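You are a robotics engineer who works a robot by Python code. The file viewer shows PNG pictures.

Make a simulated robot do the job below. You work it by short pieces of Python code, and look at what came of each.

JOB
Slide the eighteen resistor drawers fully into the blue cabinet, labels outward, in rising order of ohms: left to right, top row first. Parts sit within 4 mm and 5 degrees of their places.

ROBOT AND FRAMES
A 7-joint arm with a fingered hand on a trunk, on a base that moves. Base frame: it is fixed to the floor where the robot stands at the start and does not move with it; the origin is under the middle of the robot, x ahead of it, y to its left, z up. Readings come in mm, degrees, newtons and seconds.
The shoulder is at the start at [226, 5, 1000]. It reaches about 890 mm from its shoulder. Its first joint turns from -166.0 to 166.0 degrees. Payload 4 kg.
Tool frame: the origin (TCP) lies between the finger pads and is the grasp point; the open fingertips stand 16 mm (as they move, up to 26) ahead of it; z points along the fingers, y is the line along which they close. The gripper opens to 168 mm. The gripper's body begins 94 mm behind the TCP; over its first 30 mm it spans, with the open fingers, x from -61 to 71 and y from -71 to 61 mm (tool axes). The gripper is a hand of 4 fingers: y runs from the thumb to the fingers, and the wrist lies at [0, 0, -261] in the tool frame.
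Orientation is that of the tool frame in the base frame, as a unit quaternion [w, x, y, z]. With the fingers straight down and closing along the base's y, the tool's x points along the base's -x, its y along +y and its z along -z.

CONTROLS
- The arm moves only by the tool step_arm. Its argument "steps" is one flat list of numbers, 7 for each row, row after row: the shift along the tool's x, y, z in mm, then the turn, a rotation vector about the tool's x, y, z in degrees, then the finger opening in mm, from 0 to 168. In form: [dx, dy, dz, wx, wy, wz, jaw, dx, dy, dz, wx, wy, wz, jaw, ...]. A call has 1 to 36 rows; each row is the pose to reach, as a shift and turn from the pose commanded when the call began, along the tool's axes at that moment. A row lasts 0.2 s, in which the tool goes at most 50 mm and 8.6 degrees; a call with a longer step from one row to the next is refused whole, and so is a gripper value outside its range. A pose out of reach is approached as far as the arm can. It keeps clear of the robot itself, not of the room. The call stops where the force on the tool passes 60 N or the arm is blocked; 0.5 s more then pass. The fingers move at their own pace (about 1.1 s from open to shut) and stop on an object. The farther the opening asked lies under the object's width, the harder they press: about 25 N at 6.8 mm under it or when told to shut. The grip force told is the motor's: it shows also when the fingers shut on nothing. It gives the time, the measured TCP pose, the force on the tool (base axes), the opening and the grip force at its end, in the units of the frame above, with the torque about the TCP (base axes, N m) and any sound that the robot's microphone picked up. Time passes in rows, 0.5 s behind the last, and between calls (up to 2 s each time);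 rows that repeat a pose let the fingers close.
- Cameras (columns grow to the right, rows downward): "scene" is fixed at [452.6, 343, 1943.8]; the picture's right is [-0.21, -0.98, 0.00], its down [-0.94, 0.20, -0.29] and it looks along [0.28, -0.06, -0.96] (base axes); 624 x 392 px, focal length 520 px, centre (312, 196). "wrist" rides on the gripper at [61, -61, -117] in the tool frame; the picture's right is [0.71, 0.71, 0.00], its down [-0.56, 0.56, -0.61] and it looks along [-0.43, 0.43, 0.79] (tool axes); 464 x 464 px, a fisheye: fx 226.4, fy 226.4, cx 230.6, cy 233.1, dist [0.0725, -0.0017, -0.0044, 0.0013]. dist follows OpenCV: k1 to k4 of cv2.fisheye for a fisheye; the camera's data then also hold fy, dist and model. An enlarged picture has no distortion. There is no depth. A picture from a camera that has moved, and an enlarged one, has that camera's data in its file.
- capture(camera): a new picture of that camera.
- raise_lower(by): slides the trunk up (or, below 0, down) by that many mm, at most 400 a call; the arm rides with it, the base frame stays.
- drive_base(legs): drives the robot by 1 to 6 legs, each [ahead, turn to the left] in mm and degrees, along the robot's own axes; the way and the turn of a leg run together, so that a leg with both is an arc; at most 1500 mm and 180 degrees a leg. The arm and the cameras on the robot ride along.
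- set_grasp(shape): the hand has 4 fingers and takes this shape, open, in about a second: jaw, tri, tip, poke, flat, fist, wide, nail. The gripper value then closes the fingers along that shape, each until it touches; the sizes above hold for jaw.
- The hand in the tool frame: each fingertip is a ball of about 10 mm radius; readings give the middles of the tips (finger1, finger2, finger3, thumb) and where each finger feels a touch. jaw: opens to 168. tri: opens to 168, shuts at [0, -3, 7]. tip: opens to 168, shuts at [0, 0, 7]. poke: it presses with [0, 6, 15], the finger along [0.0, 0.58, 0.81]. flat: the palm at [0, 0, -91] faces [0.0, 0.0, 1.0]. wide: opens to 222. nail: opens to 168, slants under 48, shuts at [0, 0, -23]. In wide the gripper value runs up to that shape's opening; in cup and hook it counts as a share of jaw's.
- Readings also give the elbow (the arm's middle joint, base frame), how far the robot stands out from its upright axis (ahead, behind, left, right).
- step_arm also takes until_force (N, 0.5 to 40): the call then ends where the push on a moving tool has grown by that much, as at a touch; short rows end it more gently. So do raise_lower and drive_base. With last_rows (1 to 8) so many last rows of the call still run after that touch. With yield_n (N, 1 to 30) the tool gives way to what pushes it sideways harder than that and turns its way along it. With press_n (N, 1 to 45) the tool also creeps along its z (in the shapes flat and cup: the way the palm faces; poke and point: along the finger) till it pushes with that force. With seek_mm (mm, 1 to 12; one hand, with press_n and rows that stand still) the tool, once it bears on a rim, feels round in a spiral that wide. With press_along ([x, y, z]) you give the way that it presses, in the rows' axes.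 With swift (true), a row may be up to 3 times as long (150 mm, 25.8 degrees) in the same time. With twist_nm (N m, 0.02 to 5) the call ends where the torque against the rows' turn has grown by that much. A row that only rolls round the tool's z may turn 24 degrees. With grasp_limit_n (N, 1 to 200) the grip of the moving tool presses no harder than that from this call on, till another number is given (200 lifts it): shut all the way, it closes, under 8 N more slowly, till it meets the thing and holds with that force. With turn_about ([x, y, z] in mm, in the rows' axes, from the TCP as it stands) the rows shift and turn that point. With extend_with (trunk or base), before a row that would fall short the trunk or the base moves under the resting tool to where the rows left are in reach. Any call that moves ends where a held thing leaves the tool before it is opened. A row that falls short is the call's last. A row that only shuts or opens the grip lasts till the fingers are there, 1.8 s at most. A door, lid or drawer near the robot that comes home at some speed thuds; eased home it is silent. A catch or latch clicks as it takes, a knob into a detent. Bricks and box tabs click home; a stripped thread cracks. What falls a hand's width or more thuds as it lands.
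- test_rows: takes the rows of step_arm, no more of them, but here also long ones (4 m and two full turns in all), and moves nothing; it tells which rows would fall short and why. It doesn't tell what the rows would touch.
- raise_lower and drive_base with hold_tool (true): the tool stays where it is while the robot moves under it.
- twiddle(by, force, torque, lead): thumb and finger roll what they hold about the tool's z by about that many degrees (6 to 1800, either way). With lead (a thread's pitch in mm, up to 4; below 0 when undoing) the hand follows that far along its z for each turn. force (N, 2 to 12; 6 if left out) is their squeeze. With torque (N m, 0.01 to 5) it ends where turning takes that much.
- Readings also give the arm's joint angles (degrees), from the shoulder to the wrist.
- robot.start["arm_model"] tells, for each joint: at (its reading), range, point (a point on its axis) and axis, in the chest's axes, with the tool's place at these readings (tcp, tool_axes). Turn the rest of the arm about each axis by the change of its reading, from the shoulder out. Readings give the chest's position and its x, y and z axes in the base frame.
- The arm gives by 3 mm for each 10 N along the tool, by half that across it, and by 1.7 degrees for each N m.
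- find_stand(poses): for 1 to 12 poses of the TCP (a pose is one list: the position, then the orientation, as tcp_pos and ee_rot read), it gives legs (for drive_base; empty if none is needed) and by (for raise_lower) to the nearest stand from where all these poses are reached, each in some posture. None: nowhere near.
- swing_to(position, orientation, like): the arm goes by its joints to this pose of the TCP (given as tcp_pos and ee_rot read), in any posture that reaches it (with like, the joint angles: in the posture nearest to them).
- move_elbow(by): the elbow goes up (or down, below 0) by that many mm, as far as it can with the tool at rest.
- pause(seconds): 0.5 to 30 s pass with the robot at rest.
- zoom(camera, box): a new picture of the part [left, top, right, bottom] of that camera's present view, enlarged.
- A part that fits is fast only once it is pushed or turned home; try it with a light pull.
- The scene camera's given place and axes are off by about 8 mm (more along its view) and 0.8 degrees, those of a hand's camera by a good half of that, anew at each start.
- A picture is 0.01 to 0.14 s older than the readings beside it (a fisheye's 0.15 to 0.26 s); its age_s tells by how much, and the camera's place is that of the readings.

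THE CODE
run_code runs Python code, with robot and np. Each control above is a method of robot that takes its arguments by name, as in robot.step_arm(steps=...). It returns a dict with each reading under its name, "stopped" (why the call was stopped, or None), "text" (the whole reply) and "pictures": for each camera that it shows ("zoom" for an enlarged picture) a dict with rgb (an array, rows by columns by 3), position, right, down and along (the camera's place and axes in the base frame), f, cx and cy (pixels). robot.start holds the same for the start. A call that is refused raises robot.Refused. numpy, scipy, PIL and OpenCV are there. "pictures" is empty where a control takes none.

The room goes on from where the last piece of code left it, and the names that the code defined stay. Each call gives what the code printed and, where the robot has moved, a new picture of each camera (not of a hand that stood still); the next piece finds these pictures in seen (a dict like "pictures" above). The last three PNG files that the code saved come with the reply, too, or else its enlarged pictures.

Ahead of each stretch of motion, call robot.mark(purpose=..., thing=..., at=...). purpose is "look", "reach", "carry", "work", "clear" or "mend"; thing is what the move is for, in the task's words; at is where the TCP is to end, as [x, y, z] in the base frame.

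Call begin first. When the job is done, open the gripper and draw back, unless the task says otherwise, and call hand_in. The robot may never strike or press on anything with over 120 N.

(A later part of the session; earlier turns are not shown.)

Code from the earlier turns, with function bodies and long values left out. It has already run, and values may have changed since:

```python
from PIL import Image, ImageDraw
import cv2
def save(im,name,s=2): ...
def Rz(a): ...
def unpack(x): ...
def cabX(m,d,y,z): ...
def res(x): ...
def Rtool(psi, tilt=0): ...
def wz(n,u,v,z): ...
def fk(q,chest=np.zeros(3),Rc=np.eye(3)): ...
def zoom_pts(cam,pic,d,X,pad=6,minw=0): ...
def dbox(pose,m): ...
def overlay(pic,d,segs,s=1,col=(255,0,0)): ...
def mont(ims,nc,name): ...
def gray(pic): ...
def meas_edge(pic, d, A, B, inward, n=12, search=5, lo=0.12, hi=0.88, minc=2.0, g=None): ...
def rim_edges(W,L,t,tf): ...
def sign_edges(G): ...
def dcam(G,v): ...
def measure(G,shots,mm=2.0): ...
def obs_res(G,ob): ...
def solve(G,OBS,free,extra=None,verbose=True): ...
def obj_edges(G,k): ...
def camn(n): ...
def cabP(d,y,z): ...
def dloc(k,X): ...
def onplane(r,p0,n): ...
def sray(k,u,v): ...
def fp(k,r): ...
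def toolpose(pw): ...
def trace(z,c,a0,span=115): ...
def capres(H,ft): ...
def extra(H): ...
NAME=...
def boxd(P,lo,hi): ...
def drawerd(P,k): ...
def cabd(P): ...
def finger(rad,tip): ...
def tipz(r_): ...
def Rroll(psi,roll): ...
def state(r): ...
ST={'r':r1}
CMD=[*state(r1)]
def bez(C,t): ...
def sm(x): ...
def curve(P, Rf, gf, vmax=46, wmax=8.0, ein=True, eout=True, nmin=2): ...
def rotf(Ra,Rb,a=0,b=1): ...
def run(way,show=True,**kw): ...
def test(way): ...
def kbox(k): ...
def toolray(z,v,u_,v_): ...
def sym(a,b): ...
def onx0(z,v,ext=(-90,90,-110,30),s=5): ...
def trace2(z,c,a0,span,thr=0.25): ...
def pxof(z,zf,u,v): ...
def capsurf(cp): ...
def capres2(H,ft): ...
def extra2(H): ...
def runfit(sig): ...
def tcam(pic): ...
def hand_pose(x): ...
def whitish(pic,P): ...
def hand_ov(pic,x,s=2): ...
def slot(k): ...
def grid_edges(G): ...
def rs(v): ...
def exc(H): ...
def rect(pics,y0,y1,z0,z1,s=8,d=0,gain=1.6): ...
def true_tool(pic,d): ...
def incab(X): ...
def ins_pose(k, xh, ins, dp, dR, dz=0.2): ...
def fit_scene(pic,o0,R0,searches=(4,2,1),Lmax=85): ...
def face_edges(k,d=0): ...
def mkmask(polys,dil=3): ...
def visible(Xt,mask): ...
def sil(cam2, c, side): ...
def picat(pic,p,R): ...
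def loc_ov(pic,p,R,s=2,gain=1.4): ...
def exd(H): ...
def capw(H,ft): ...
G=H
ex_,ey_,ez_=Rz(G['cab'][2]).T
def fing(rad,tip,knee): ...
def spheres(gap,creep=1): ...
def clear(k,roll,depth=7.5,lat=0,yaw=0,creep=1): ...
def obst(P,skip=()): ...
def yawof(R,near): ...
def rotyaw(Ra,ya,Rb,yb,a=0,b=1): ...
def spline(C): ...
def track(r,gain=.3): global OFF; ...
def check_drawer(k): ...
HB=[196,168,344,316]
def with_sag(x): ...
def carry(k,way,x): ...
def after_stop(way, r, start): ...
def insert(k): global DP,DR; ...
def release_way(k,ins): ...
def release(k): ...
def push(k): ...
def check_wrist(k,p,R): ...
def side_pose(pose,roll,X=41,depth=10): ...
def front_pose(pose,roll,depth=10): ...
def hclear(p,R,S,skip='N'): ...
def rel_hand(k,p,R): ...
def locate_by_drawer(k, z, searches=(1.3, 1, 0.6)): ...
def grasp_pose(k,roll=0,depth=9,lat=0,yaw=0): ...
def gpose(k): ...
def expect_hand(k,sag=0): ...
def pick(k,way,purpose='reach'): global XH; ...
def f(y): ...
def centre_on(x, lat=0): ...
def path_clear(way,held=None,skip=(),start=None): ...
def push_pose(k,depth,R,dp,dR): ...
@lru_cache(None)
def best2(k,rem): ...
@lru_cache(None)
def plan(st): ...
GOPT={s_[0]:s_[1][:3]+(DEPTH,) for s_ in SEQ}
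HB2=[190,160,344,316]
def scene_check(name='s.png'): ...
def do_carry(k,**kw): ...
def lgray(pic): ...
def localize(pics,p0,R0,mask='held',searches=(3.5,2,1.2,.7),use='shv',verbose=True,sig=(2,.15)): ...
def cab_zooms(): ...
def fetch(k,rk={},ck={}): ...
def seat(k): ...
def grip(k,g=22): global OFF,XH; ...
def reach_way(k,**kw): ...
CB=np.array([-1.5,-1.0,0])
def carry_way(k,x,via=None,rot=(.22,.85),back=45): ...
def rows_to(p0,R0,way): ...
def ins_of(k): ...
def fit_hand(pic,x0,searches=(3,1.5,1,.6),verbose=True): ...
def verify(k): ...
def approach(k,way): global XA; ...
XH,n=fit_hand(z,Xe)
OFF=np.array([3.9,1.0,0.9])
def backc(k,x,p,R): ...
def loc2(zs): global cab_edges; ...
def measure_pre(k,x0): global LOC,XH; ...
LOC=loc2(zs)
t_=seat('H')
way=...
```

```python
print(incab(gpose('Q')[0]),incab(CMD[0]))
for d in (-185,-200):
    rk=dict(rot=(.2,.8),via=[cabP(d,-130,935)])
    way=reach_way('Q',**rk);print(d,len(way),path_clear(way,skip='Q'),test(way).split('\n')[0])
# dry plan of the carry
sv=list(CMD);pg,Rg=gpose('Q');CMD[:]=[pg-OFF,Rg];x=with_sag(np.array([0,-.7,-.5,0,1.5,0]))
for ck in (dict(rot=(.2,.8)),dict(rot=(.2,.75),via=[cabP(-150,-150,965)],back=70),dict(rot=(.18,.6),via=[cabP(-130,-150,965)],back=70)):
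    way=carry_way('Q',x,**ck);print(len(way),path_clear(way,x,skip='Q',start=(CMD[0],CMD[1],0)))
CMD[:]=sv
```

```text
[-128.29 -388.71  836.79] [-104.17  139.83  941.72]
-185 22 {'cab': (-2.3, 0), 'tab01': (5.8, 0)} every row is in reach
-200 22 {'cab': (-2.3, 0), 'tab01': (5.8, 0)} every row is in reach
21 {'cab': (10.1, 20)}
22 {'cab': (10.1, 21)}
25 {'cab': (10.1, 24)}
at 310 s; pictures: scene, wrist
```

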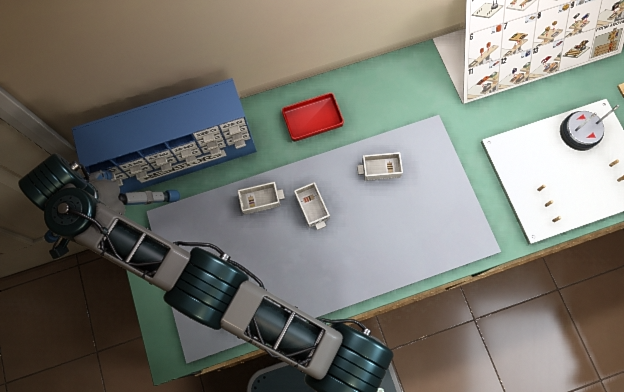

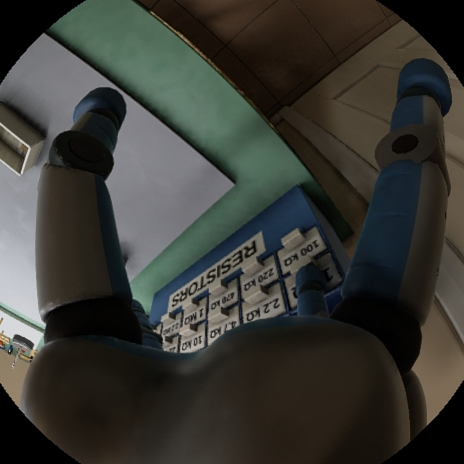

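```python
print(fetch('Q',rk=dict(rot=(.2,.8),via=[cabP(-185,-130,935)]),ck=dict(rot=(.2,.78),via=[cabP(-140,-150,965)],back=60)))
```

```text
22 every row is in reach {'cab': (-2.3, 0), 'tab01': (5.8, 0)}
t 314.9 stop None tcp [817.6 165.8 842. ] err [4.93 1.21 2.18] [0.13 0.22 0.12] F [0.1, -0.1, 0.2] gap 21.5 0.0 q [86.7, -82.5, 83.3, 6.8, 39.3, 90.3, 59.4] [("joints allow a turn about the tool's z of", [150.0, -330.0])]
in hand [ 0.44 -2.02  5.53 -0.41  0.56 -0.39] inl 169
shift [ 0.53  1.11 -4.45] turn off [-0.41  0.56 -0.39] grip z by tcp 837.5545005198713
t 317.0 stop None tcp [818.3 168.1 836.4] err [5.1  2.4  1.03] [0.12 0.11 0.12] F [-1.1, 0.0, 0.7] gap 0.0 11.6 q [86.6, -82.5, 84.2, 5.8, 39.4, 90.3, 59.4] [('touch', [None, [0.2, 2.8, 6.2], None, [0.2, 0.3, 5.8]]), ("joints allow a turn about the tool's z of", [150.0, -330.0])]
[[114.1, 0.7, -5.2], [-0.9, 8.8, 5.3], [-114.4, 0.0, -4.8], [0.0, -7.3, 5.8]]
in hand [ 0.02 -0.37 -0.4  -0.39  1.28 -0.31] inl 150
22 every row is in reach {'cab': (10.1, 21)}
t 322.0 stop None tcp [788.2 695.6 988. ] err [5.53 1.96 1.  ] [ 0.09  0.   -0.14] F [1.4, 0.5, 0.2] gap 0.0 12.2 q [14.0, -56.0, 48.3, 42.9, 21.0, 86.0, 19.9] [('touch', [None, [-0.1, 3.6, 5.9], None, [0.2, 0.4, 5.0]]), ("joints allow a turn about the tool's z of", [220.0, -200.0])]
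in hand [ 0.07 -0.16 -0.67 -0.27  2.83 -0.25] inl 109
loc [ 1.25  1.06 -0.01  0.16  0.03 -0.03] sd [0.69 0.52 0.49] {'d': (22, 0.44, 0.49), 'h': (10, 0.25, 0.25), 's': (74, 0.05, 0.17), 'v': (19, -0.05, 0.11)}
loc [ 2.13  1.01 -0.48  0.14  0.16 -0.06] sd [0.44 0.28 0.41] {'d': (132, -0.11, 0.34), 'h': (10, 0.6, 0.6), 's': (75, -0.08, 0.18), 'v': (19, -1.75, 1.75)}
back centre [-9.84  1.42 -0.05] tilt [0.27 0.13 0.02] true-cmd [4.97 0.84 0.89] true-tcp [-0.56 -1.11 -0.11]
True
at 322 s; pictures: scene, wrist, h.png
```

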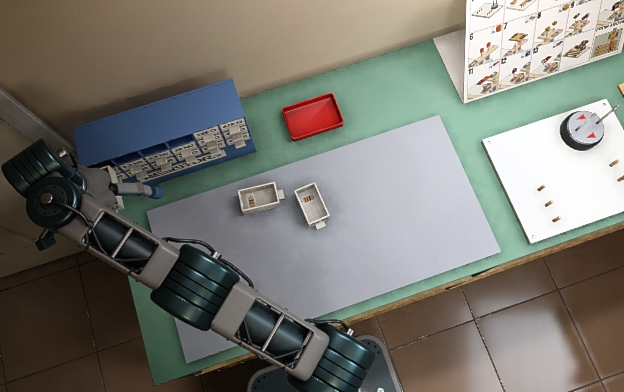

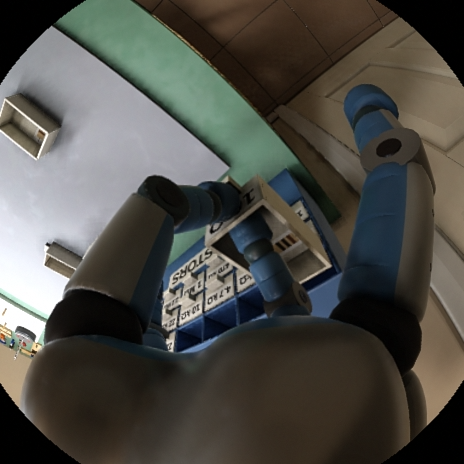

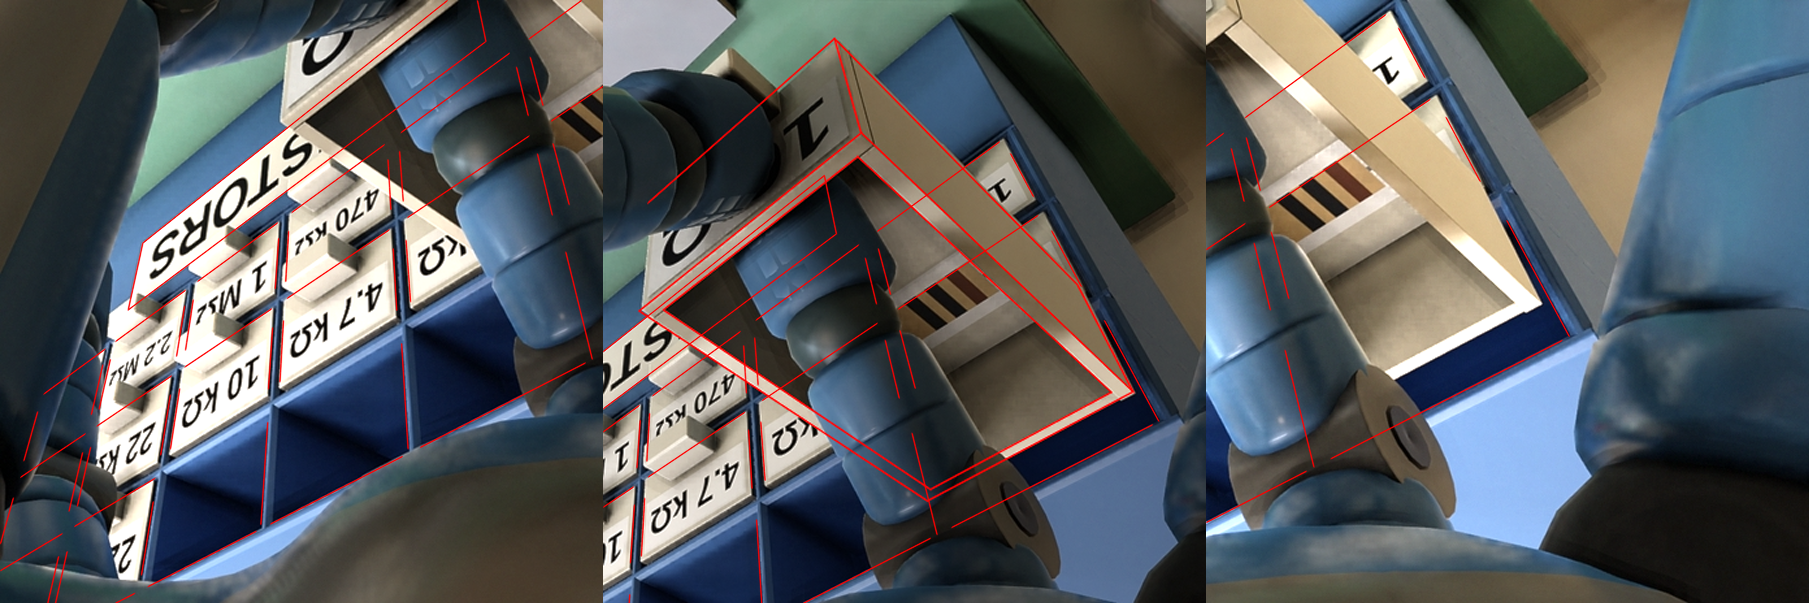

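```python
pB,RB=ins_pose('Q',XH,43,LOC[0]-CMD[0],LOC[1]@CMD[1].T);t=test([(pB,RB,0)]);print(t)
if t.startswith('every'):
    t_=seat('Q')
    if t_ is not None and t_>-9.5:
        check_drawer('P')
        for rk in [dict(),dict(via=[cabP(-185,-60,950)])]:
            way=reach_way('P',**rk);print(rk,len(way),path_clear(way,skip='P'),test(way).split('\n')[0])
```

```text
every row is in reach
fingertips at the last pose, as now bent (base frame): [[829.0, 796.0, 984.0], [850.0, 701.0, 983.0], [853.0, 604.0, 983.0], [834.0, 699.0, 982.0]]
t 324.8 stop None tcp [840.  700.8 989. ] err [4.74 2.13 1.94] [-0.21  0.04  0.11] F [-0.5, 0.5, -0.5] gap 0.0 12.3 q [-15.4, -15.5, 48.3, 42.8, 22.6, 86.1, 7.2] [('touch', [None, [-0.4, 3.0, 5.7], None, [0.4, -0.2, 6.0]]), ("joints allow a turn about the tool's z of", [180.0, -180.0])]
t 327.3 stop None tcp [728.  685.8 981.2] err [4.8  0.61 1.9 ] [-0.16 -0.02 -0.05] F [-0.5, -0.6, 0.0] gap 166.0 0.1 q [-26.7, -4.3, 18.5, 92.3, 3.7, 67.0, 26.7] [("joints allow a turn about the tool's z of", [150.0, -200.0])]
t 331.2 stop stopped in row 17: the force on the tool changed by as much as was asked; the commanded pose now lies on the row's line, as far along as the tool got tcp [781.7 694.  980.4] err [-0.87  1.64  1.1 ] [-0.07 -0.1  -0.21] F [-3.1, 0.2, -0.4] gap 167.9 0.0 q [-25.1, -3.2, 29.9, 75.3, 4.6, 72.5, 23.1] [('touch', [None, [-0.7, 97.6, 13.8], None, None]), ("joints allow a turn about the tool's z of", [220.0, -200.0]), ('stopped in row 17', "the force on the tool changed by as much as was asked; the commanded pose now lies on the row's line, as far along as the tool got")]
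loc [ 0.55 -2.07  1.27 -0.14  0.07 -0.02] sd [0.29 0.14 0.37] {'d': (305, -0.11, 0.47), 'h': (1, -1.56, 1.56), 's': (163, 0.11, 0.14), 'v': (29, 0.12, 0.18)}
tip depth [-6.11 -0.74  5.89] true-cmd [5.65 0.23 1.67] true-tcp [ 1.05 -2.07  0.57]
P moved by [-0.  0. -0.] inliers 59
{} 17 {'cab': (-1.4, 0), 'tab02': (6.2, 0)} every row is in reach
{'via': [array([721.65, 485.  , 950.  ])]} 17 {'cab': (-1.4, 0), 'tab02': (6.2, 0)} every row is in reach
at 331 s; pictures: scene, wrist, v.png
```

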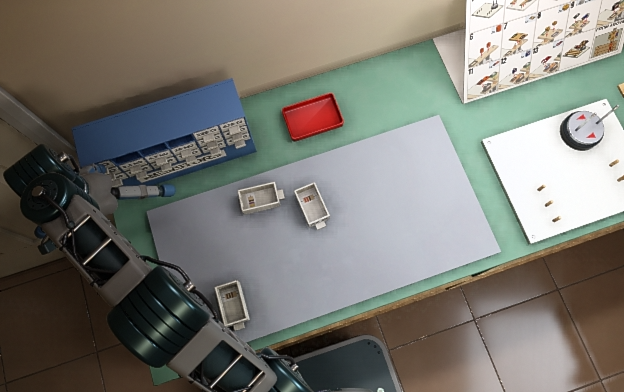

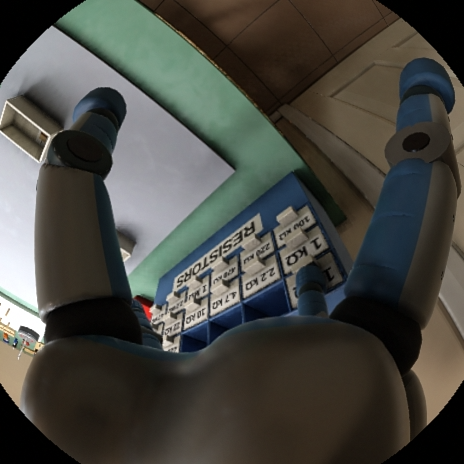

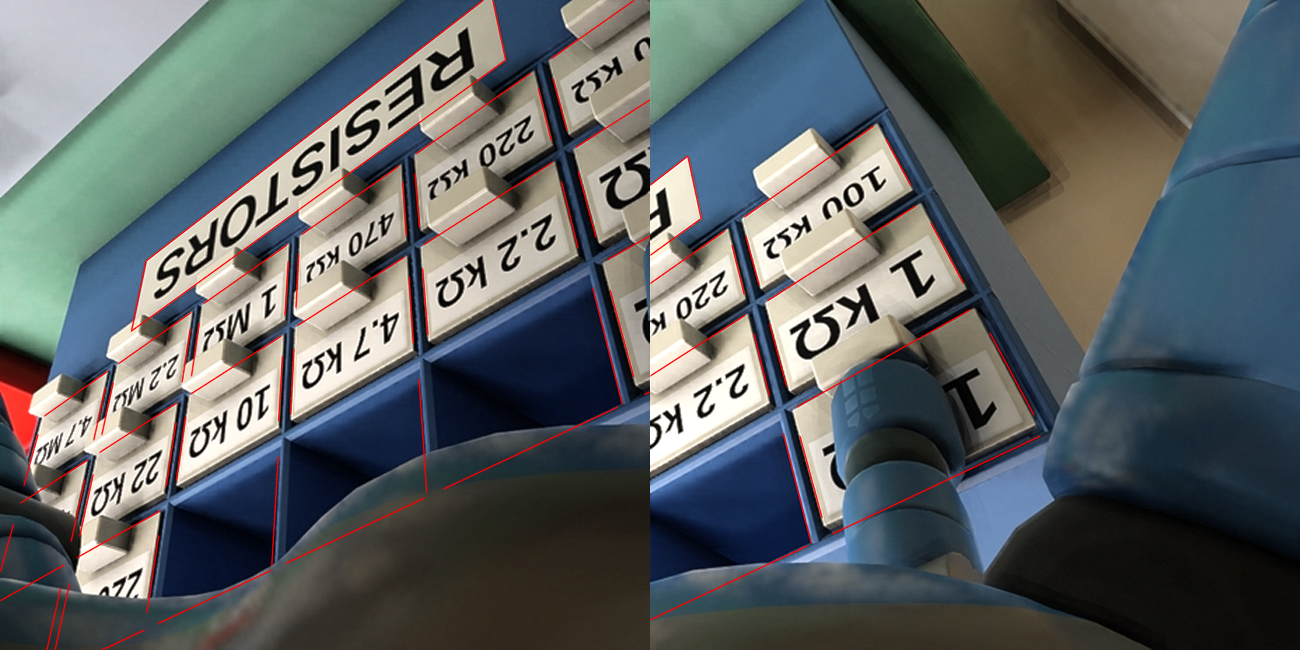

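```python
print({k:ST['r'][k] for k in ST['r'] if 'elbow' in k or 'chest' in k})
print(fetch('P'))
print({k:ST['r'][k] for k in ST['r'] if 'elbow' in k or 'chest' in k})
```

```text
{'elbow': [533.1, 536.8, 1285.8], 'chest position': [195.5, 353.1, 1072.0], 'chest axes': [[0.9943, 0.1062, 0.0003], [-0.1062, 0.9943, -0.0001], [-0.0003, 0.0001, 1.0]]}
17 every row is in reach {'cab': (-1.4, 0), 'tab02': (6.2, 0)}
t 335.0 stop None tcp [717.3 293.9 840.2] err [5.73 2.8  0.55] [-0.16 -0.02 -0.27] F [0.7, -0.3, -0.2] gap 21.3 0.0 q [11.5, 4.1, 16.1, 128.7, 0.2, 35.2, -20.4] [("joints allow a turn about the tool's z of", [210.0, -160.0])]
in hand [ 0.88 -3.35  4.58 -0.43  0.48  0.11] inl 161
shift [-2.61  0.34 -3.49] turn off [-0.43  0.48  0.11] grip z by tcp 836.7119763134956
t 337.3 stop None tcp [715.5 293.9 837.7] err [6.54 2.45 1.54] [-0.16 -0.02 -0.27] F [-1.0, 0.6, -0.6] gap 0.0 11.7 q [11.5, 4.1, 16.0, 129.6, 0.2, 34.4, -20.4] [('touch', [None, [0.7, 1.0, 6.6], None, [0.3, -2.0, 5.8]]), ("joints allow a turn about the tool's z of", [210.0, -160.0])]
[[110.9, 0.6, -2.5], [0.5, 7.4, 6.7], [-109.7, 0.0, -1.7], [-0.3, -8.5, 6.4]]
in hand [-0.53 -2.14  0.02 -0.27  1.52  0.19] inl 140
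15 every row is in reach {'cab': (10.1, 14)}
t 340.7 stop None tcp [796.  640.4 987.9] err [6.62 1.33 0.13] [-0.06  0.16 -0.06] F [0.4, 0.1, -0.5] gap 0.1 12.2 q [-20.1, -2.7, 25.2, 80.9, 2.8, 71.0, 19.6] [('touch', [None, [0.1, 1.2, 5.4], None, [0.1, -1.3, 6.2]]), ("joints allow a turn about the tool's z of", [160.0, -200.0])]
in hand [-0.46 -1.26 -0.49 -0.05  6.26 -0.02] inl 98
loc [-1.27  0.01  0.65 -0.06  0.08 -0.04] sd [0.73 0.54 0.51] {'d': (30, 0.38, 0.4), 'h': (7, -0.04, 0.05), 's': (38, -0.17, 0.29), 'v': (11, 0.21, 0.26)}
loc [ 0.4  -0.81 -0.24 -0.06  0.38  0.04] sd [0.33 0.22 0.36] {'d': (193, 0.05, 0.6), 'h': (13, 1.01, 1.01), 's': (38, -0.4, 0.77), 'v': (10, -1.37, 1.37)}
back centre [-12.73  -0.32  -4.46] tilt [ 0.2   3.48 -0.19] true-cmd [ 4.31 -0.55  0.86] true-tcp [-2.3  -1.89  0.73]
True
{'elbow': [530.0, 503.4, 1295.3], 'chest position': [195.9, 353.3, 1072.0], 'chest axes': [[0.9944, 0.1061, -0.0001], [-0.1061, 0.9944, -0.0002], [0.0001, 0.0002, 1.0]]}
at 341 s; pictures: scene, wrist, h.png
```

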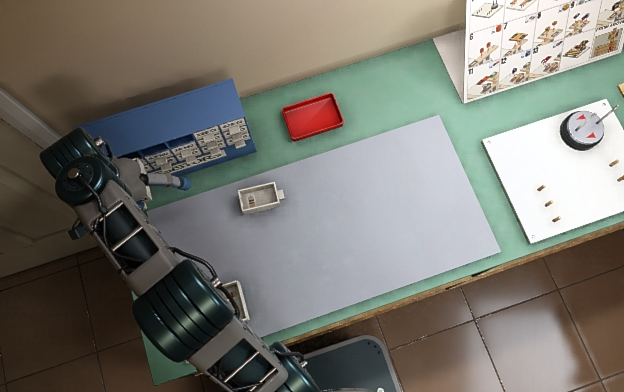

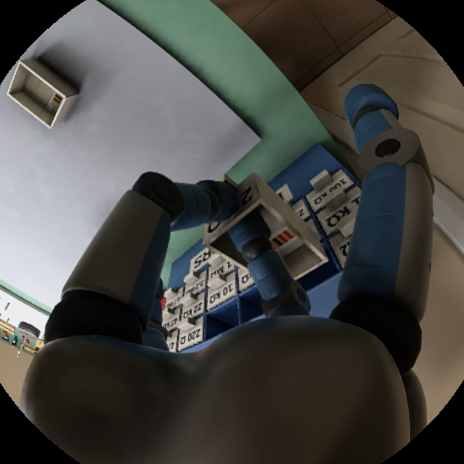

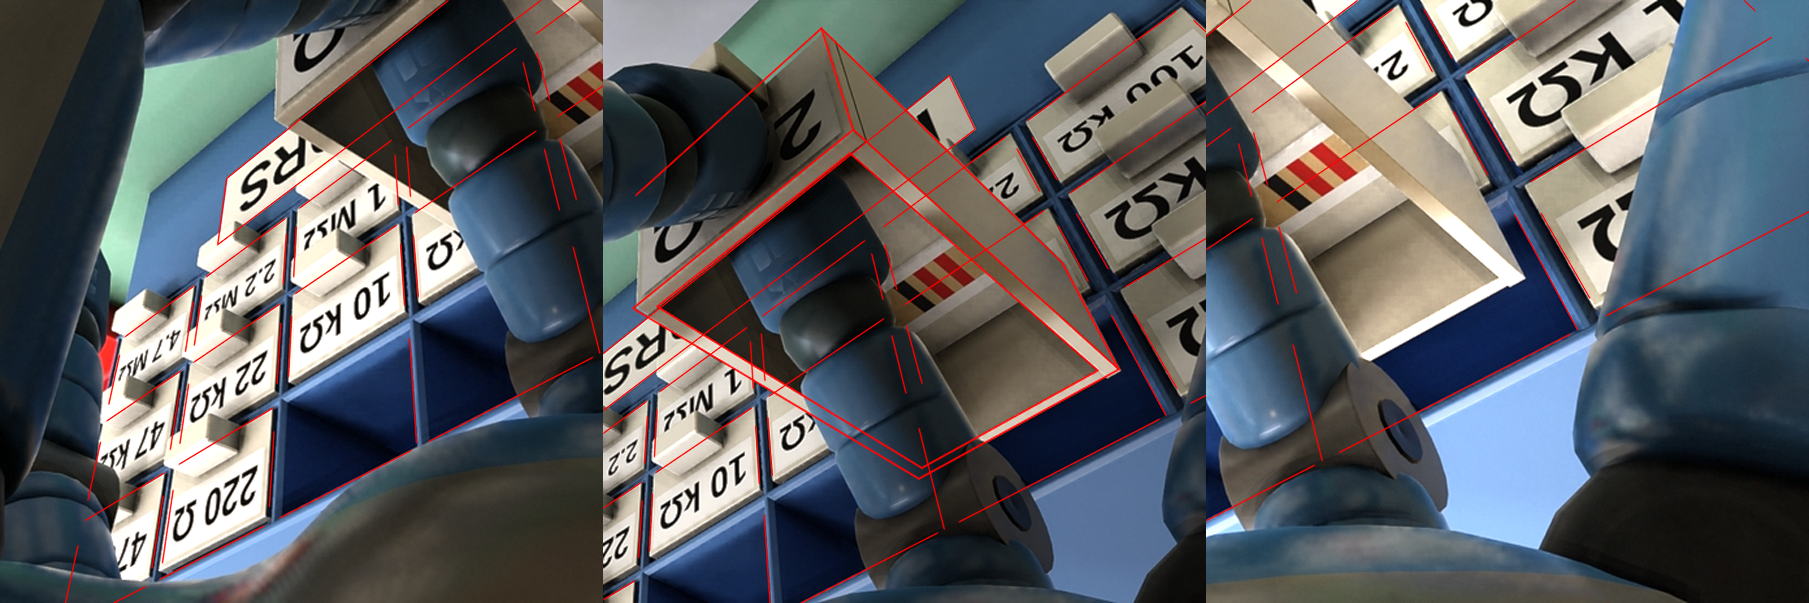

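```python
z=robot.zoom(camera='wrist',box=HB)['pictures']['zoom'];x,n=fit_hand(z,XH);print(backc('P',x,*LOC[:2]),backc('P',XH,*LOC[:2]))
if n>80 and abs(x[4]-XH[4])<.7:
    XH=(XH+x)/2;t_=seat('P')
    if t_ is not None and t_>-9.5:
        check_drawer('O')
        for rk in [dict(),dict(rot=(.3,.8),via=[cabP(-185,-60,950)])]:
            way=reach_way('O',**rk);print(rk,len(way),path_clear(way,skip='O'),test(way).split('\n')[0])
```

```text
in hand [-0.67 -0.9   0.06 -0.52  6.06  0.05] inl 113
[-12.27  -0.58  -4.69] [-12.73  -0.32  -4.46]
t 342.2 stop stopped in row 5: the force on the tool changed by as much as was asked; the commanded pose now lies on the row's line, as far along as the tool got tcp [807.  642.7 989.1] err [-36.38  -3.1    1.44] [-0.13  0.11 -0.14] F [-0.6, -0.2, -0.9] gap 0.4 11.7 q [-20.3, -3.3, 24.5, 82.4, 5.9, 67.0, 17.5] [('touch', [None, [0.4, 0.9, 5.9], None, [-0.1, -3.2, 6.4]]), ("joints allow a turn about the tool's z of", [160.0, -190.0]), ('stopped in row 5', "the force on the tool changed by as much as was asked; the commanded pose now lies on the row's line, as far along as the tool got")]
at 342 s; pictures: scene, wrist, 513_zoom.png
```

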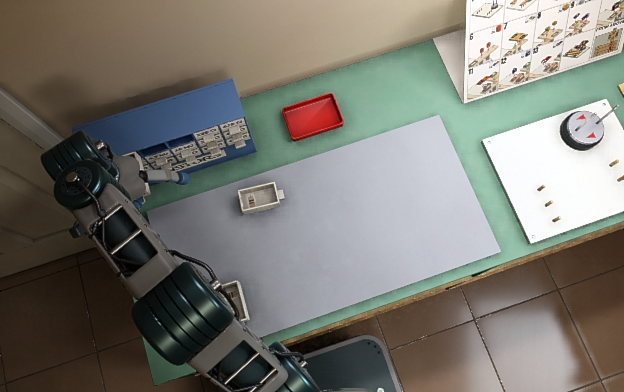

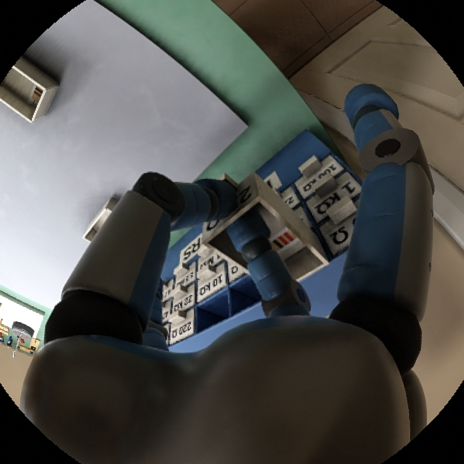

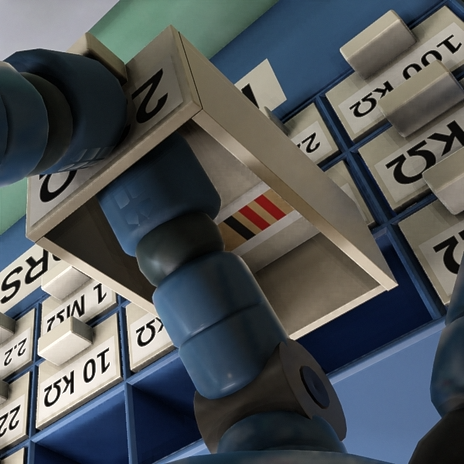

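```python
XH0=XH.copy();print(CMD[0],DP);print(measure_pre('P',XH))
z=robot.zoom(camera='wrist',box=[280,220,360,320])['pictures']['zoom'];Image.fromarray(cv2.resize(np.clip(z['rgb']*1.5,0,255).astype(np.uint8),None,fx=2,fy=2,interpolation=cv2.INTER_CUBIC)).save('v.png')
```

```text
[800.9  640.66 987.66] [ 4.31 -0.55  0.86]
in hand [-0.61 -2.53  0.56 -0.14  3.11 -0.13] inl 109
loc [ 0.12 -0.39  0.73  0.02  0.01 -0.07] sd [0.76 0.57 0.47] {'d': (24, 0.24, 0.37), 'h': (16, -0.03, 0.12), 's': (46, 0.09, 0.24), 'v': (10, 0.06, 0.06)}
loc [ 1.38 -0.97  0.03  0.06  0.22 -0.04] sd [0.4  0.25 0.36] {'d': (138, -0.23, 0.42), 'h': (25, 0.59, 0.7), 's': (46, -0.09, 0.42), 'v': (10, -1.18, 1.18)}
back centre [ 0.75 -0.7   4.17] tilt [ 0.24 -3.18 -0.21] true-cmd [ 5.5  -0.83  1.03] true-tcp [-0.6  -2.87 -0.41]
True
at 342 s; pictures: h.png, v.png
```

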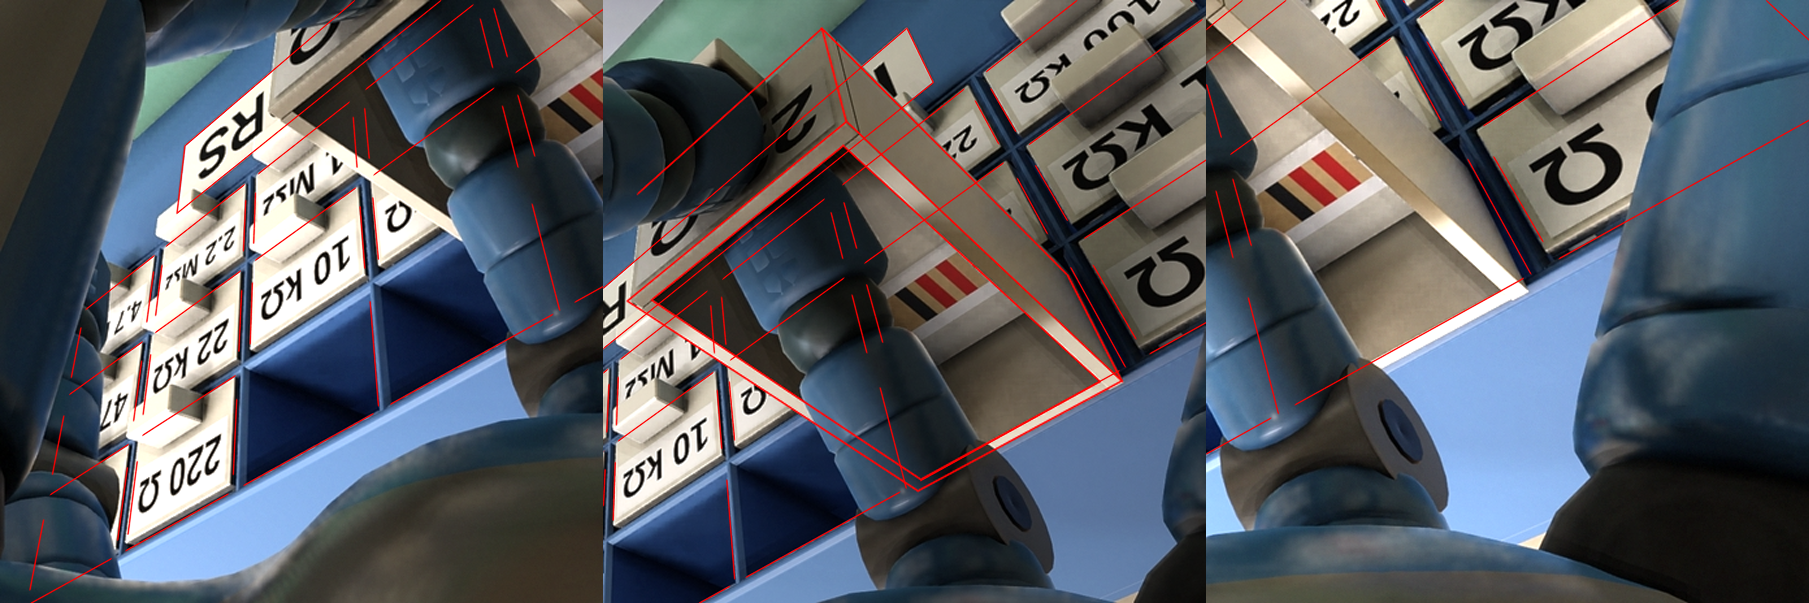

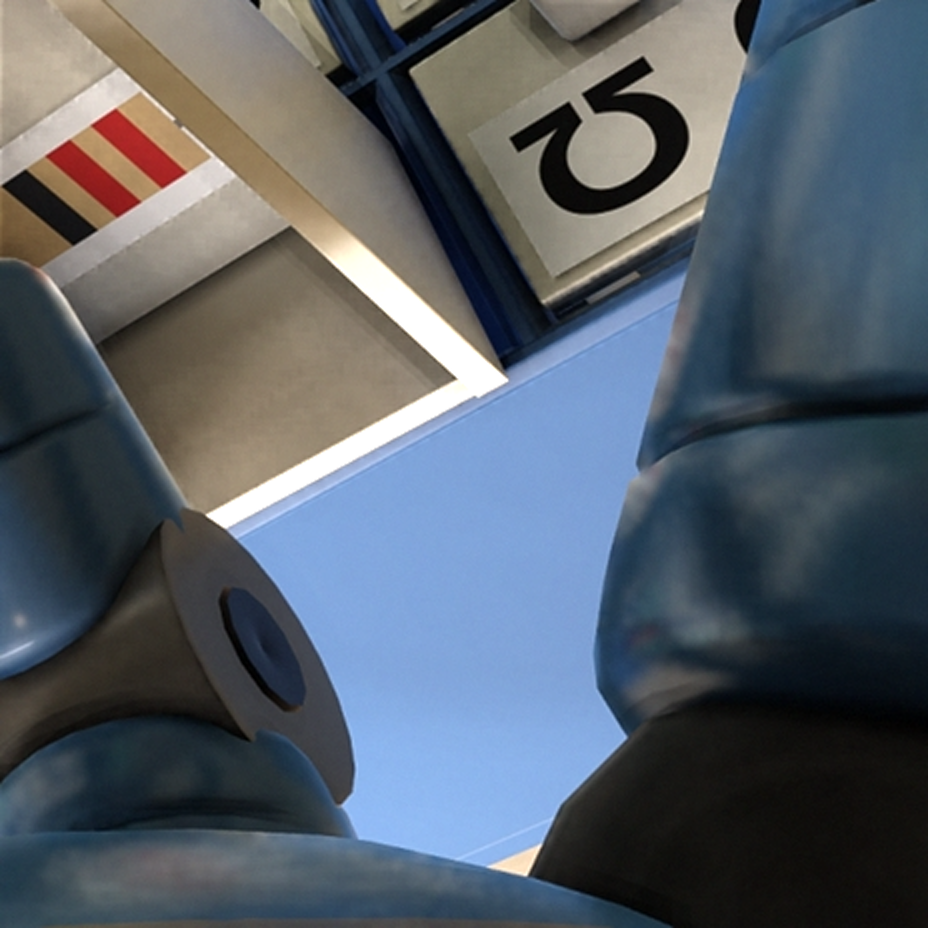

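```python
p,R,_=LOC;dp=p-CMD[0];dR=R@CMD[1].T;p0,R0=CMD
pA,RA=ins_pose('P',XH,-7,dp,dR)
robot.mark(purpose='mend',thing=NAME['P']+' drawer',at=[float(v) for v in pA])
r=run([(p0-ex_*3.5,R0,0),(p0+(pA-p0)*.8,rotf(R0,RA)(.6),0),(pA,RA,0),(pA,RA,0)])
print(measure_pre('P',XH))
```

```text
t 343.2 stop None tcp [799.3 642.1 989. ] err [5.37 1.81 0.73] [ 0.21 -0.03 -0.02] F [0.5, -0.4, 0.0] gap 0.4 11.8 q [-20.1, -2.9, 25.8, 79.9, 3.2, 71.1, 18.9] [('touch', [None, [-0.5, 1.4, 5.7], None, [0.5, -1.3, 7.4]]), ("joints allow a turn about the tool's z of", [160.0, -190.0])]
in hand [-0.53 -2.4   0.53 -0.05  3.49 -0.15] inl 95
loc [ 1.41 -0.64  0.45  0.17 -0.07 -0.  ] sd [0.75 0.59 0.5 ] {'d': (28, -0.0, 0.36), 'h': (16, 0.28, 0.28), 's': (39, 0.48, 0.5), 'v': (10, -0.61, 0.61)}
loc [ 1.8  -0.2   0.17  0.1   0.03 -0.01] sd [0.36 0.24 0.36] {'d': (170, -0.39, 0.6), 'h': (24, 0.2, 0.7), 's': (39, 0.3, 0.38), 'v': (2, -2.29, 2.29)}
back centre [-6.06  0.33 -0.19] tilt [0.17 0.24 0.03] true-cmd [ 6.35 -0.57  0.97] true-tcp [ 0.99 -2.38  0.23]
True
at 343 s; pictures: scene, wrist, h.png
```

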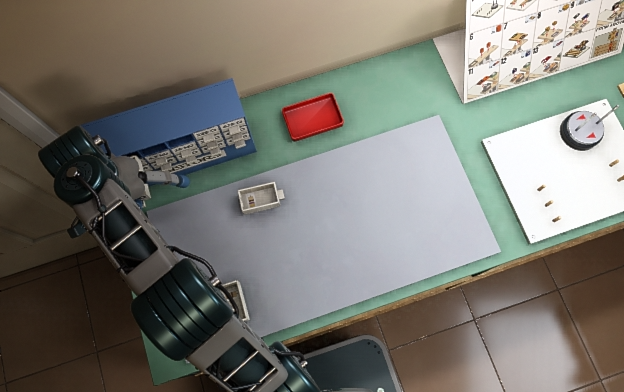

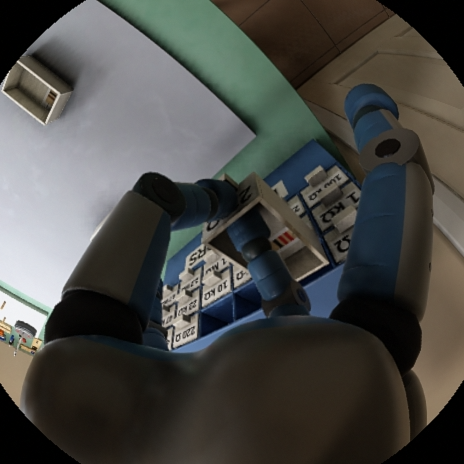

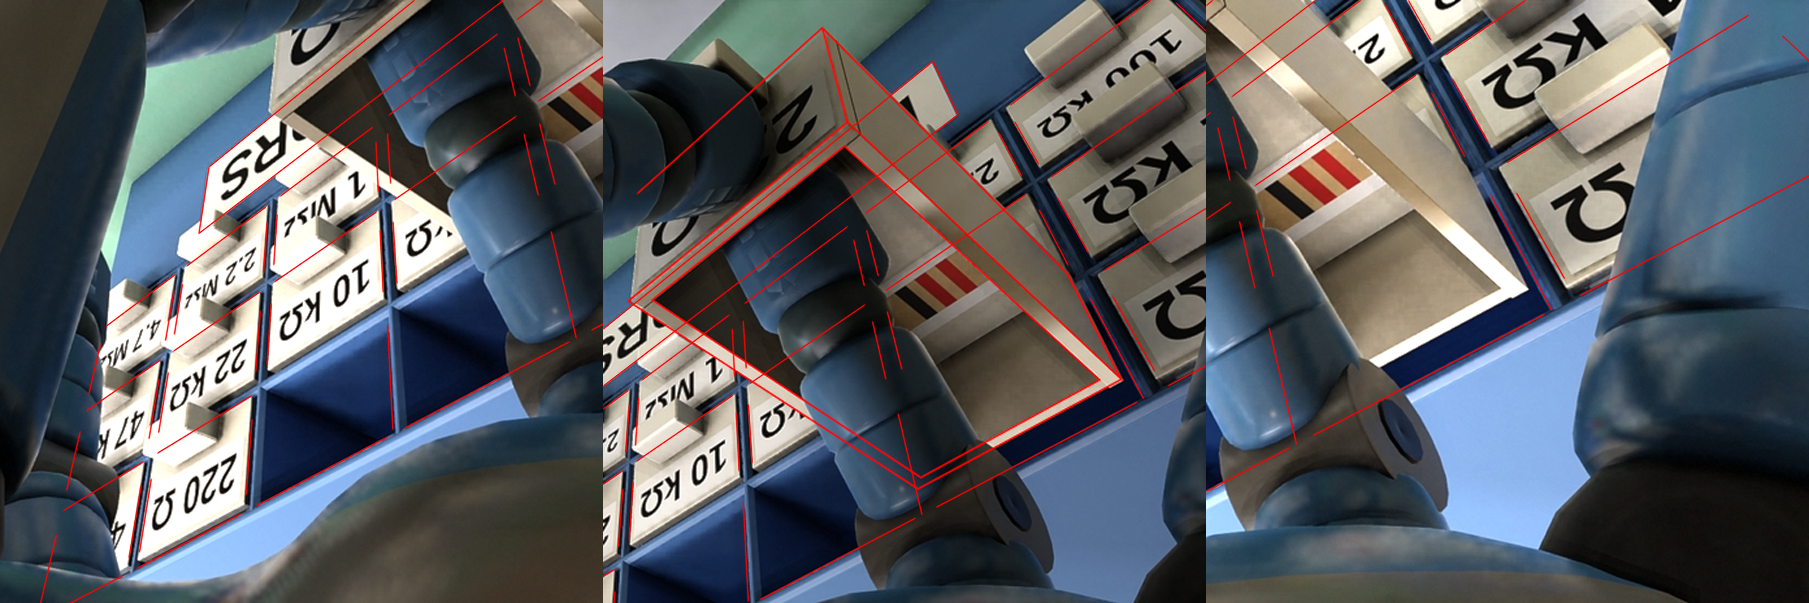

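```python
t_=seat('P')
if t_ is not None and t_>-9.5:
    check_drawer('O')
    for rk in [dict(),dict(rot=(.3,.8),via=[cabP(-185,-60,950)])]:
        way=reach_way('O',**rk);print(rk,len(way),path_clear(way,skip='O'),test(way).split('\n')[0])
```

```text
t 346.0 stop None tcp [848.5 646.2 989.1] err [5.9  0.26 0.79] [ 0.13 -0.19  0.09] F [0.4, 0.8, 0.4] gap 0.4 11.5 q [-19.2, -2.2, 37.8, 61.1, 5.7, 77.7, 14.8] [('touch', [None, [0.1, 1.0, 6.9], None, [0.5, -2.0, 6.5]]), ("joints allow a turn about the tool's z of", [200.0, -190.0])]
t 348.5 stop None tcp [734.6 634.4 979.6] err [6.13 2.79 0.38] [-0.03  0.2   0.15] F [-0.2, -0.5, -0.3] gap 166.6 0.0 q [-21.4, -4.5, 14.2, 98.5, 2.6, 65.4, 22.5] [("joints allow a turn about the tool's z of", [160.0, -200.0])]
t 352.4 stop stopped in row 17: the force on the tool changed by as much as was asked; the commanded pose now lies on the row's line, as far along as the tool got tcp [789.  640.3 981.1] err [1.16 1.52 1.88] [-0.03  0.2   0.07] F [-2.7, -0.3, 0.3] gap 167.6 0.1 q [-20.1, -3.4, 25.1, 82.7, 3.0, 70.2, 19.7] [('touch', [None, [-0.7, 98.0, 12.3], None, None]), ("joints allow a turn about the tool's z of", [160.0, -200.0]), ('stopped in row 17', "the force on the tool changed by as much as was asked; the commanded pose now lies on the row's line, as far along as the tool got")]
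loc [-0.23 -1.53  0.29 -0.12  0.37  0.19] sd [0.23 0.14 0.29] {'d': (365, -0.01, 0.66), 'h': (1, -1.51, 1.51), 's': (165, -0.03, 0.1), 'v': (22, 0.37, 0.39)}
tip depth [-6.03  1.45  5.14] true-cmd [6.37 0.58 1.47] true-tcp [ 0.27 -1.53 -0.41]
O moved by [ 0.  0. -0.] inliers 51
{} 19 {'cab': (-2.2, 0), 'tab12': (5.4, 0), 'tab52': (8.4, 9)} every row is in reach
{'rot': (0.3, 0.8), 'via': [array([721.65, 485.  , 950.  ])]} 20 {'cab': (-2.2, 0), 'tab12': (5.4, 0)} every row is in reach
at 352 s; pictures: scene, wrist, v.png
```

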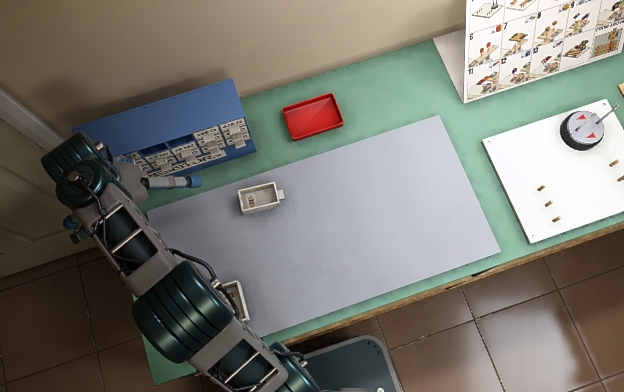

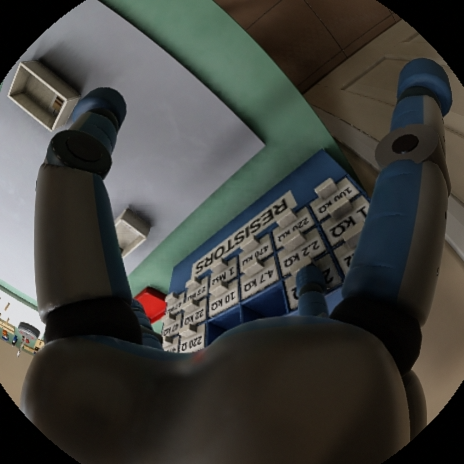

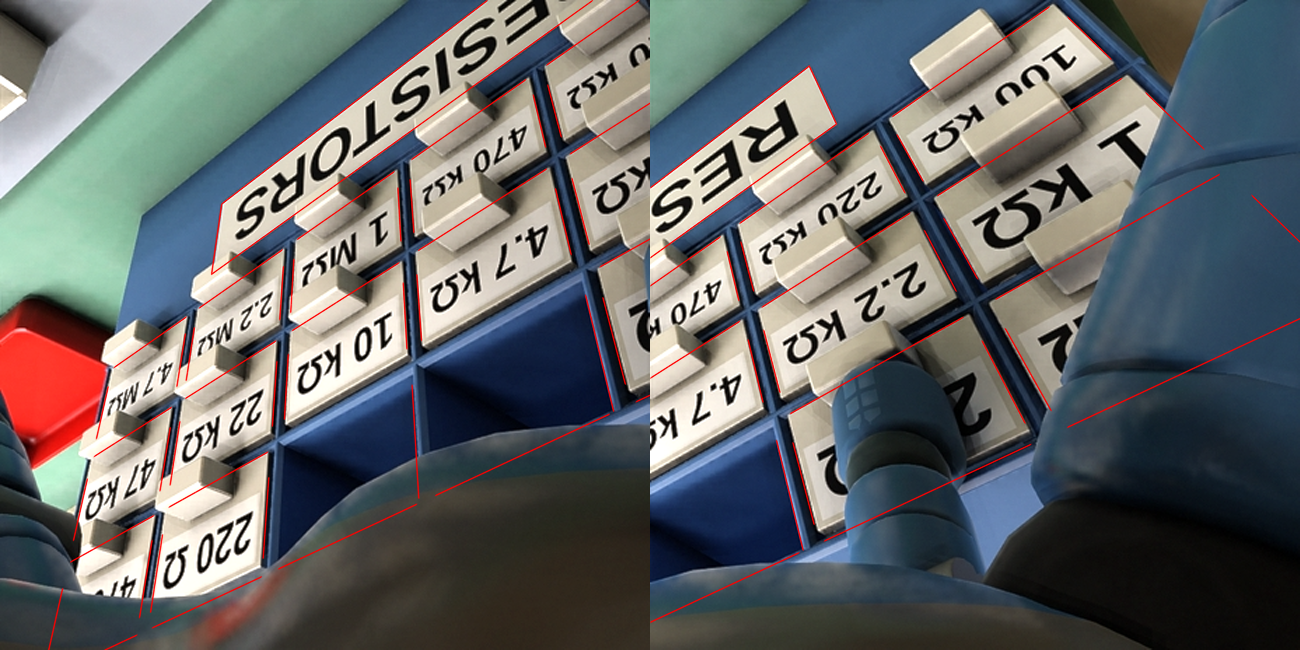

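```python
DEPTH=5.5
for k in 'OB': GOPT[k]=GOPT[k][:3]+(5.5,)
print(OFF,CB,incab(gpose('O')[0]))
rk=dict(rot=(.3,.8),via=[cabP(-180,-60,950)]);way=reach_way('O',**rk);print(len(way),path_clear(way,skip='O'))
sv=list(CMD);pg,Rg=gpose('O');CMD[:]=[pg-OFF,Rg];x=with_sag(np.array([0,-.7,-.5,0,1.5,0]))
for ck in (dict(),dict(rot=(.15,.7)),dict(rot=(.15,.7),via=[cabP(-165,-100,965)],back=55),dict(rot=(.1,.65),via=[cabP(-170,-120,965)],back=55)):
    way=carry_way('O',x,**ck);print(len(way),path_clear(way,x,skip='O',start=(CMD[0],CMD[1],0)),path_clear(way[:-3],x,skip='O',start=(CMD[0],CMD[1],0)))
CMD[:]=sv
```

```text
[6.25 0.85 0.65] [-1.5 -1.   0. ] [-122.51 -182.1   836.49]
20 {'cab': (-2.2, 0), 'tab12': (5.4, 0)}
17 {'cab': (10.1, 16)} {}
17 {'cab': (10.1, 16)} {}
18 {'cab': (10.1, 17)} {}
18 {'cab': (10.1, 17)} {}
at 352 s; pictures: none, as the robot has not moved
```

```python
way=reach_way('O',**rk);pc_=path_clear(way[3:],skip='O',start=way[2]);print(pc_)
if min([v[0] for v in pc_.values()]+[99])>8: print(fetch('O',rk=rk,ck=dict(rot=(.18,.75))))
```

```text
{'cab': (7.0, 10)}
at 352 s; pictures: none, as the robot has not moved
```

```python
for rk in (dict(rot=(.3,.8),via=[cabP(-185,-130,945)]),dict(rot=(.35,.85),via=[cabP(-185,-150,945)]),dict(rot=(.4,.85),via=[cabP(-180,-100,945)]),dict(rot=(.2,.7),via=[cabP(-195,-60,950),cabP(-175,-195,940)]),dict(rot=(.25,.78),via=[cabP(-185,-60,950),cabP(-165,-190,940)])):
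    way=reach_way('O',**rk);print(len(way),path_clear(way[3:],skip='O',start=way[2]),path_clear(way[-4:],skip='O',start=way[-5]))
```

```text
21 {'cab': (10.4, 11)} {'cab': (12.0, 0)}
21 {'cab': (12.0, 12)} {'cab': (12.0, 0)}
21 {'cab': (11.2, 11)} {'cab': (12.0, 0)}
20 {'cab': (12.0, 12)} {'cab': (12.0, 0)}
21 {'cab': (12.0, 13)} {'cab': (12.0, 0)}
at 352 s; pictures: none, as the robot has not moved
```

```python
print(fetch('O',rk=dict(rot=(.2,.7),via=[cabP(-195,-60,950),cabP(-175,-195,940)]),ck=dict(rot=(.18,.75),via=[cabP(-150,-110,965)],back=50)))
```

```text
20 every row is in reach {'cab': (-2.2, 0), 'tab12': (5.4, 0)}
t 356.7 stop None tcp [799.6 371.7 840.8] err [7.51 1.27 0.97] [ 0.12 -0.11 -0.15] F [-0.1, 0.4, -0.2] gap 21.8 0.1 q [14.9, -14.4, 28.7, 108.0, -0.2, 43.1, -85.8] [("joints allow a turn about the tool's z of", [270.0, -90.0])]
in hand [ 0.83 -1.32  5.79 -0.52  0.79 -0.13] inl 157
shift [-0.76 -0.51 -5.01] turn off [-0.52  0.79 -0.13] grip z by tcp 835.7939456161374
t 358.6 stop None tcp [797.3 371.8 836. ] err [5.97 1.88 1.17] [ 0.12 -0.23 -0.15] F [-0.3, -0.1, -0.4] gap 4.7 12.2 q [14.9, -14.4, 29.3, 108.4, -0.1, 42.1, -85.9] [('touch', [None, [1.1, 1.0, 6.6], None, [0.1, -4.1, 5.9]]), ("joints allow a turn about the tool's z of", [270.0, -90.0])]
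[[112.4, -0.7, -3.8], [0.3, 8.4, 5.5], [-111.9, -0.7, -3.7], [-0.1, -9.3, 5.9]]
in hand [  0.58  -4.18  -0.98   9.53 -10.83   3.63] inl 44
grip
at 359 s; pictures: scene, wrist, h.png
```

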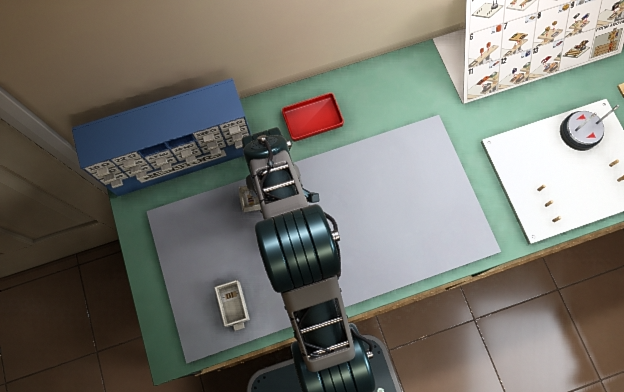

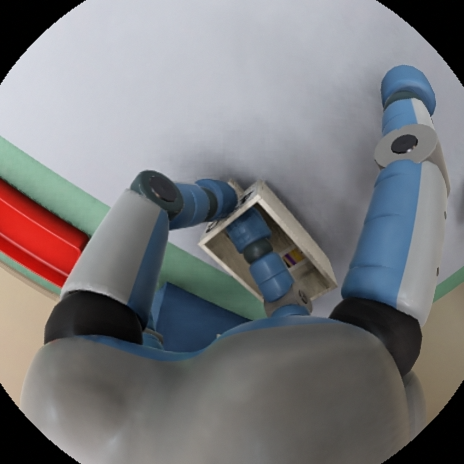

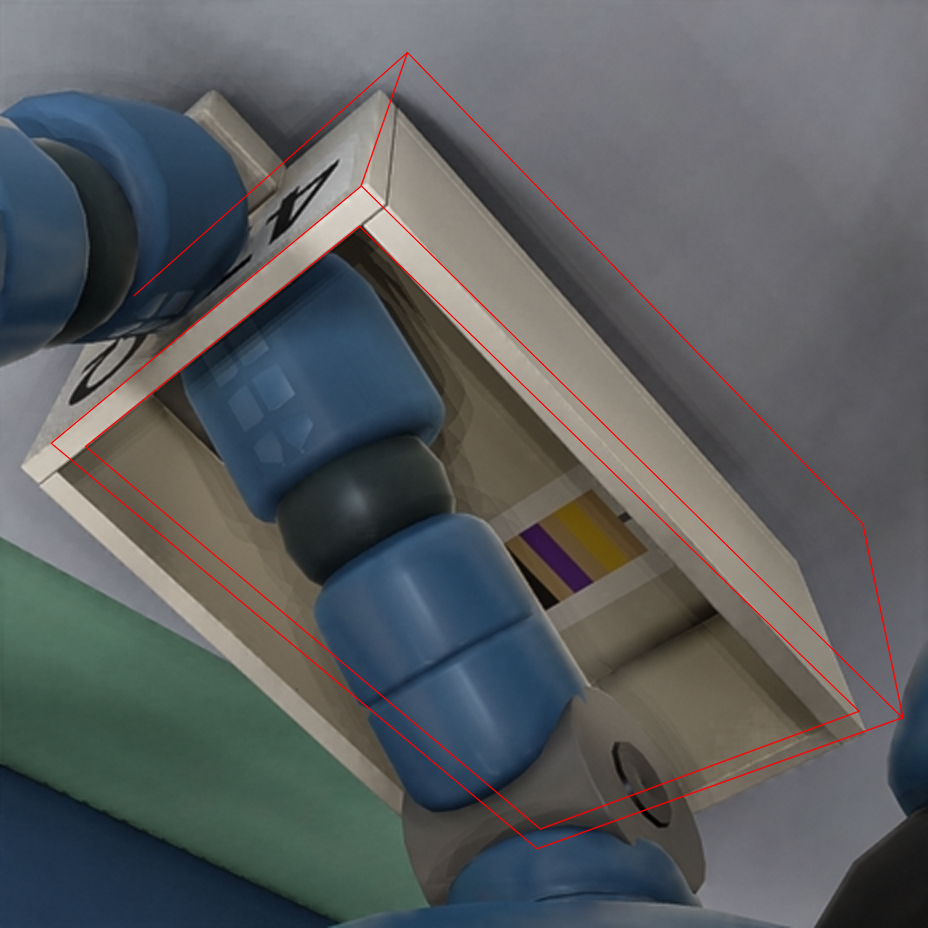

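```python
p0,R0=CMD;up=np.array([0,0,2.5])
robot.mark(purpose='mend',thing=NAME['O']+' drawer',at=[float(v) for v in p0+up])
r=run([(p0+up*t,R0,g) for t,g in ((.3,5),(.6,8),(.9,12),(1,17),(1,22))])
z=robot.zoom(camera='wrist',box=HB2)['pictures']['zoom'];e=rel_hand('O',CMD[0]+OFF,CMD[1]);XA,n=fit_hand(z,e);save(hand_ov(z,XA),'h.png',1)
print(e,CMD[1]@centre_on(XA))
```

```text
t 360.4 stop None tcp [798.1 371.6 838.9] err [6.77 1.68 1.57] [ 0.12 -0.23 -0.15] F [0.6, 0.1, 0.1] gap 22.8 0.1 q [14.9, -14.4, 28.9, 108.3, -0.2, 42.6, -85.8] [("joints allow a turn about the tool's z of", [270.0, -90.0])]
in hand [ 0.45 -2.58  1.89 -0.54  0.78 -0.16] inl 153
[-0.39 -0.55  2.8   0.    0.    0.  ] [-0.35 -1.77 -1.11]
at 360 s; pictures: scene, wrist, h.png
```

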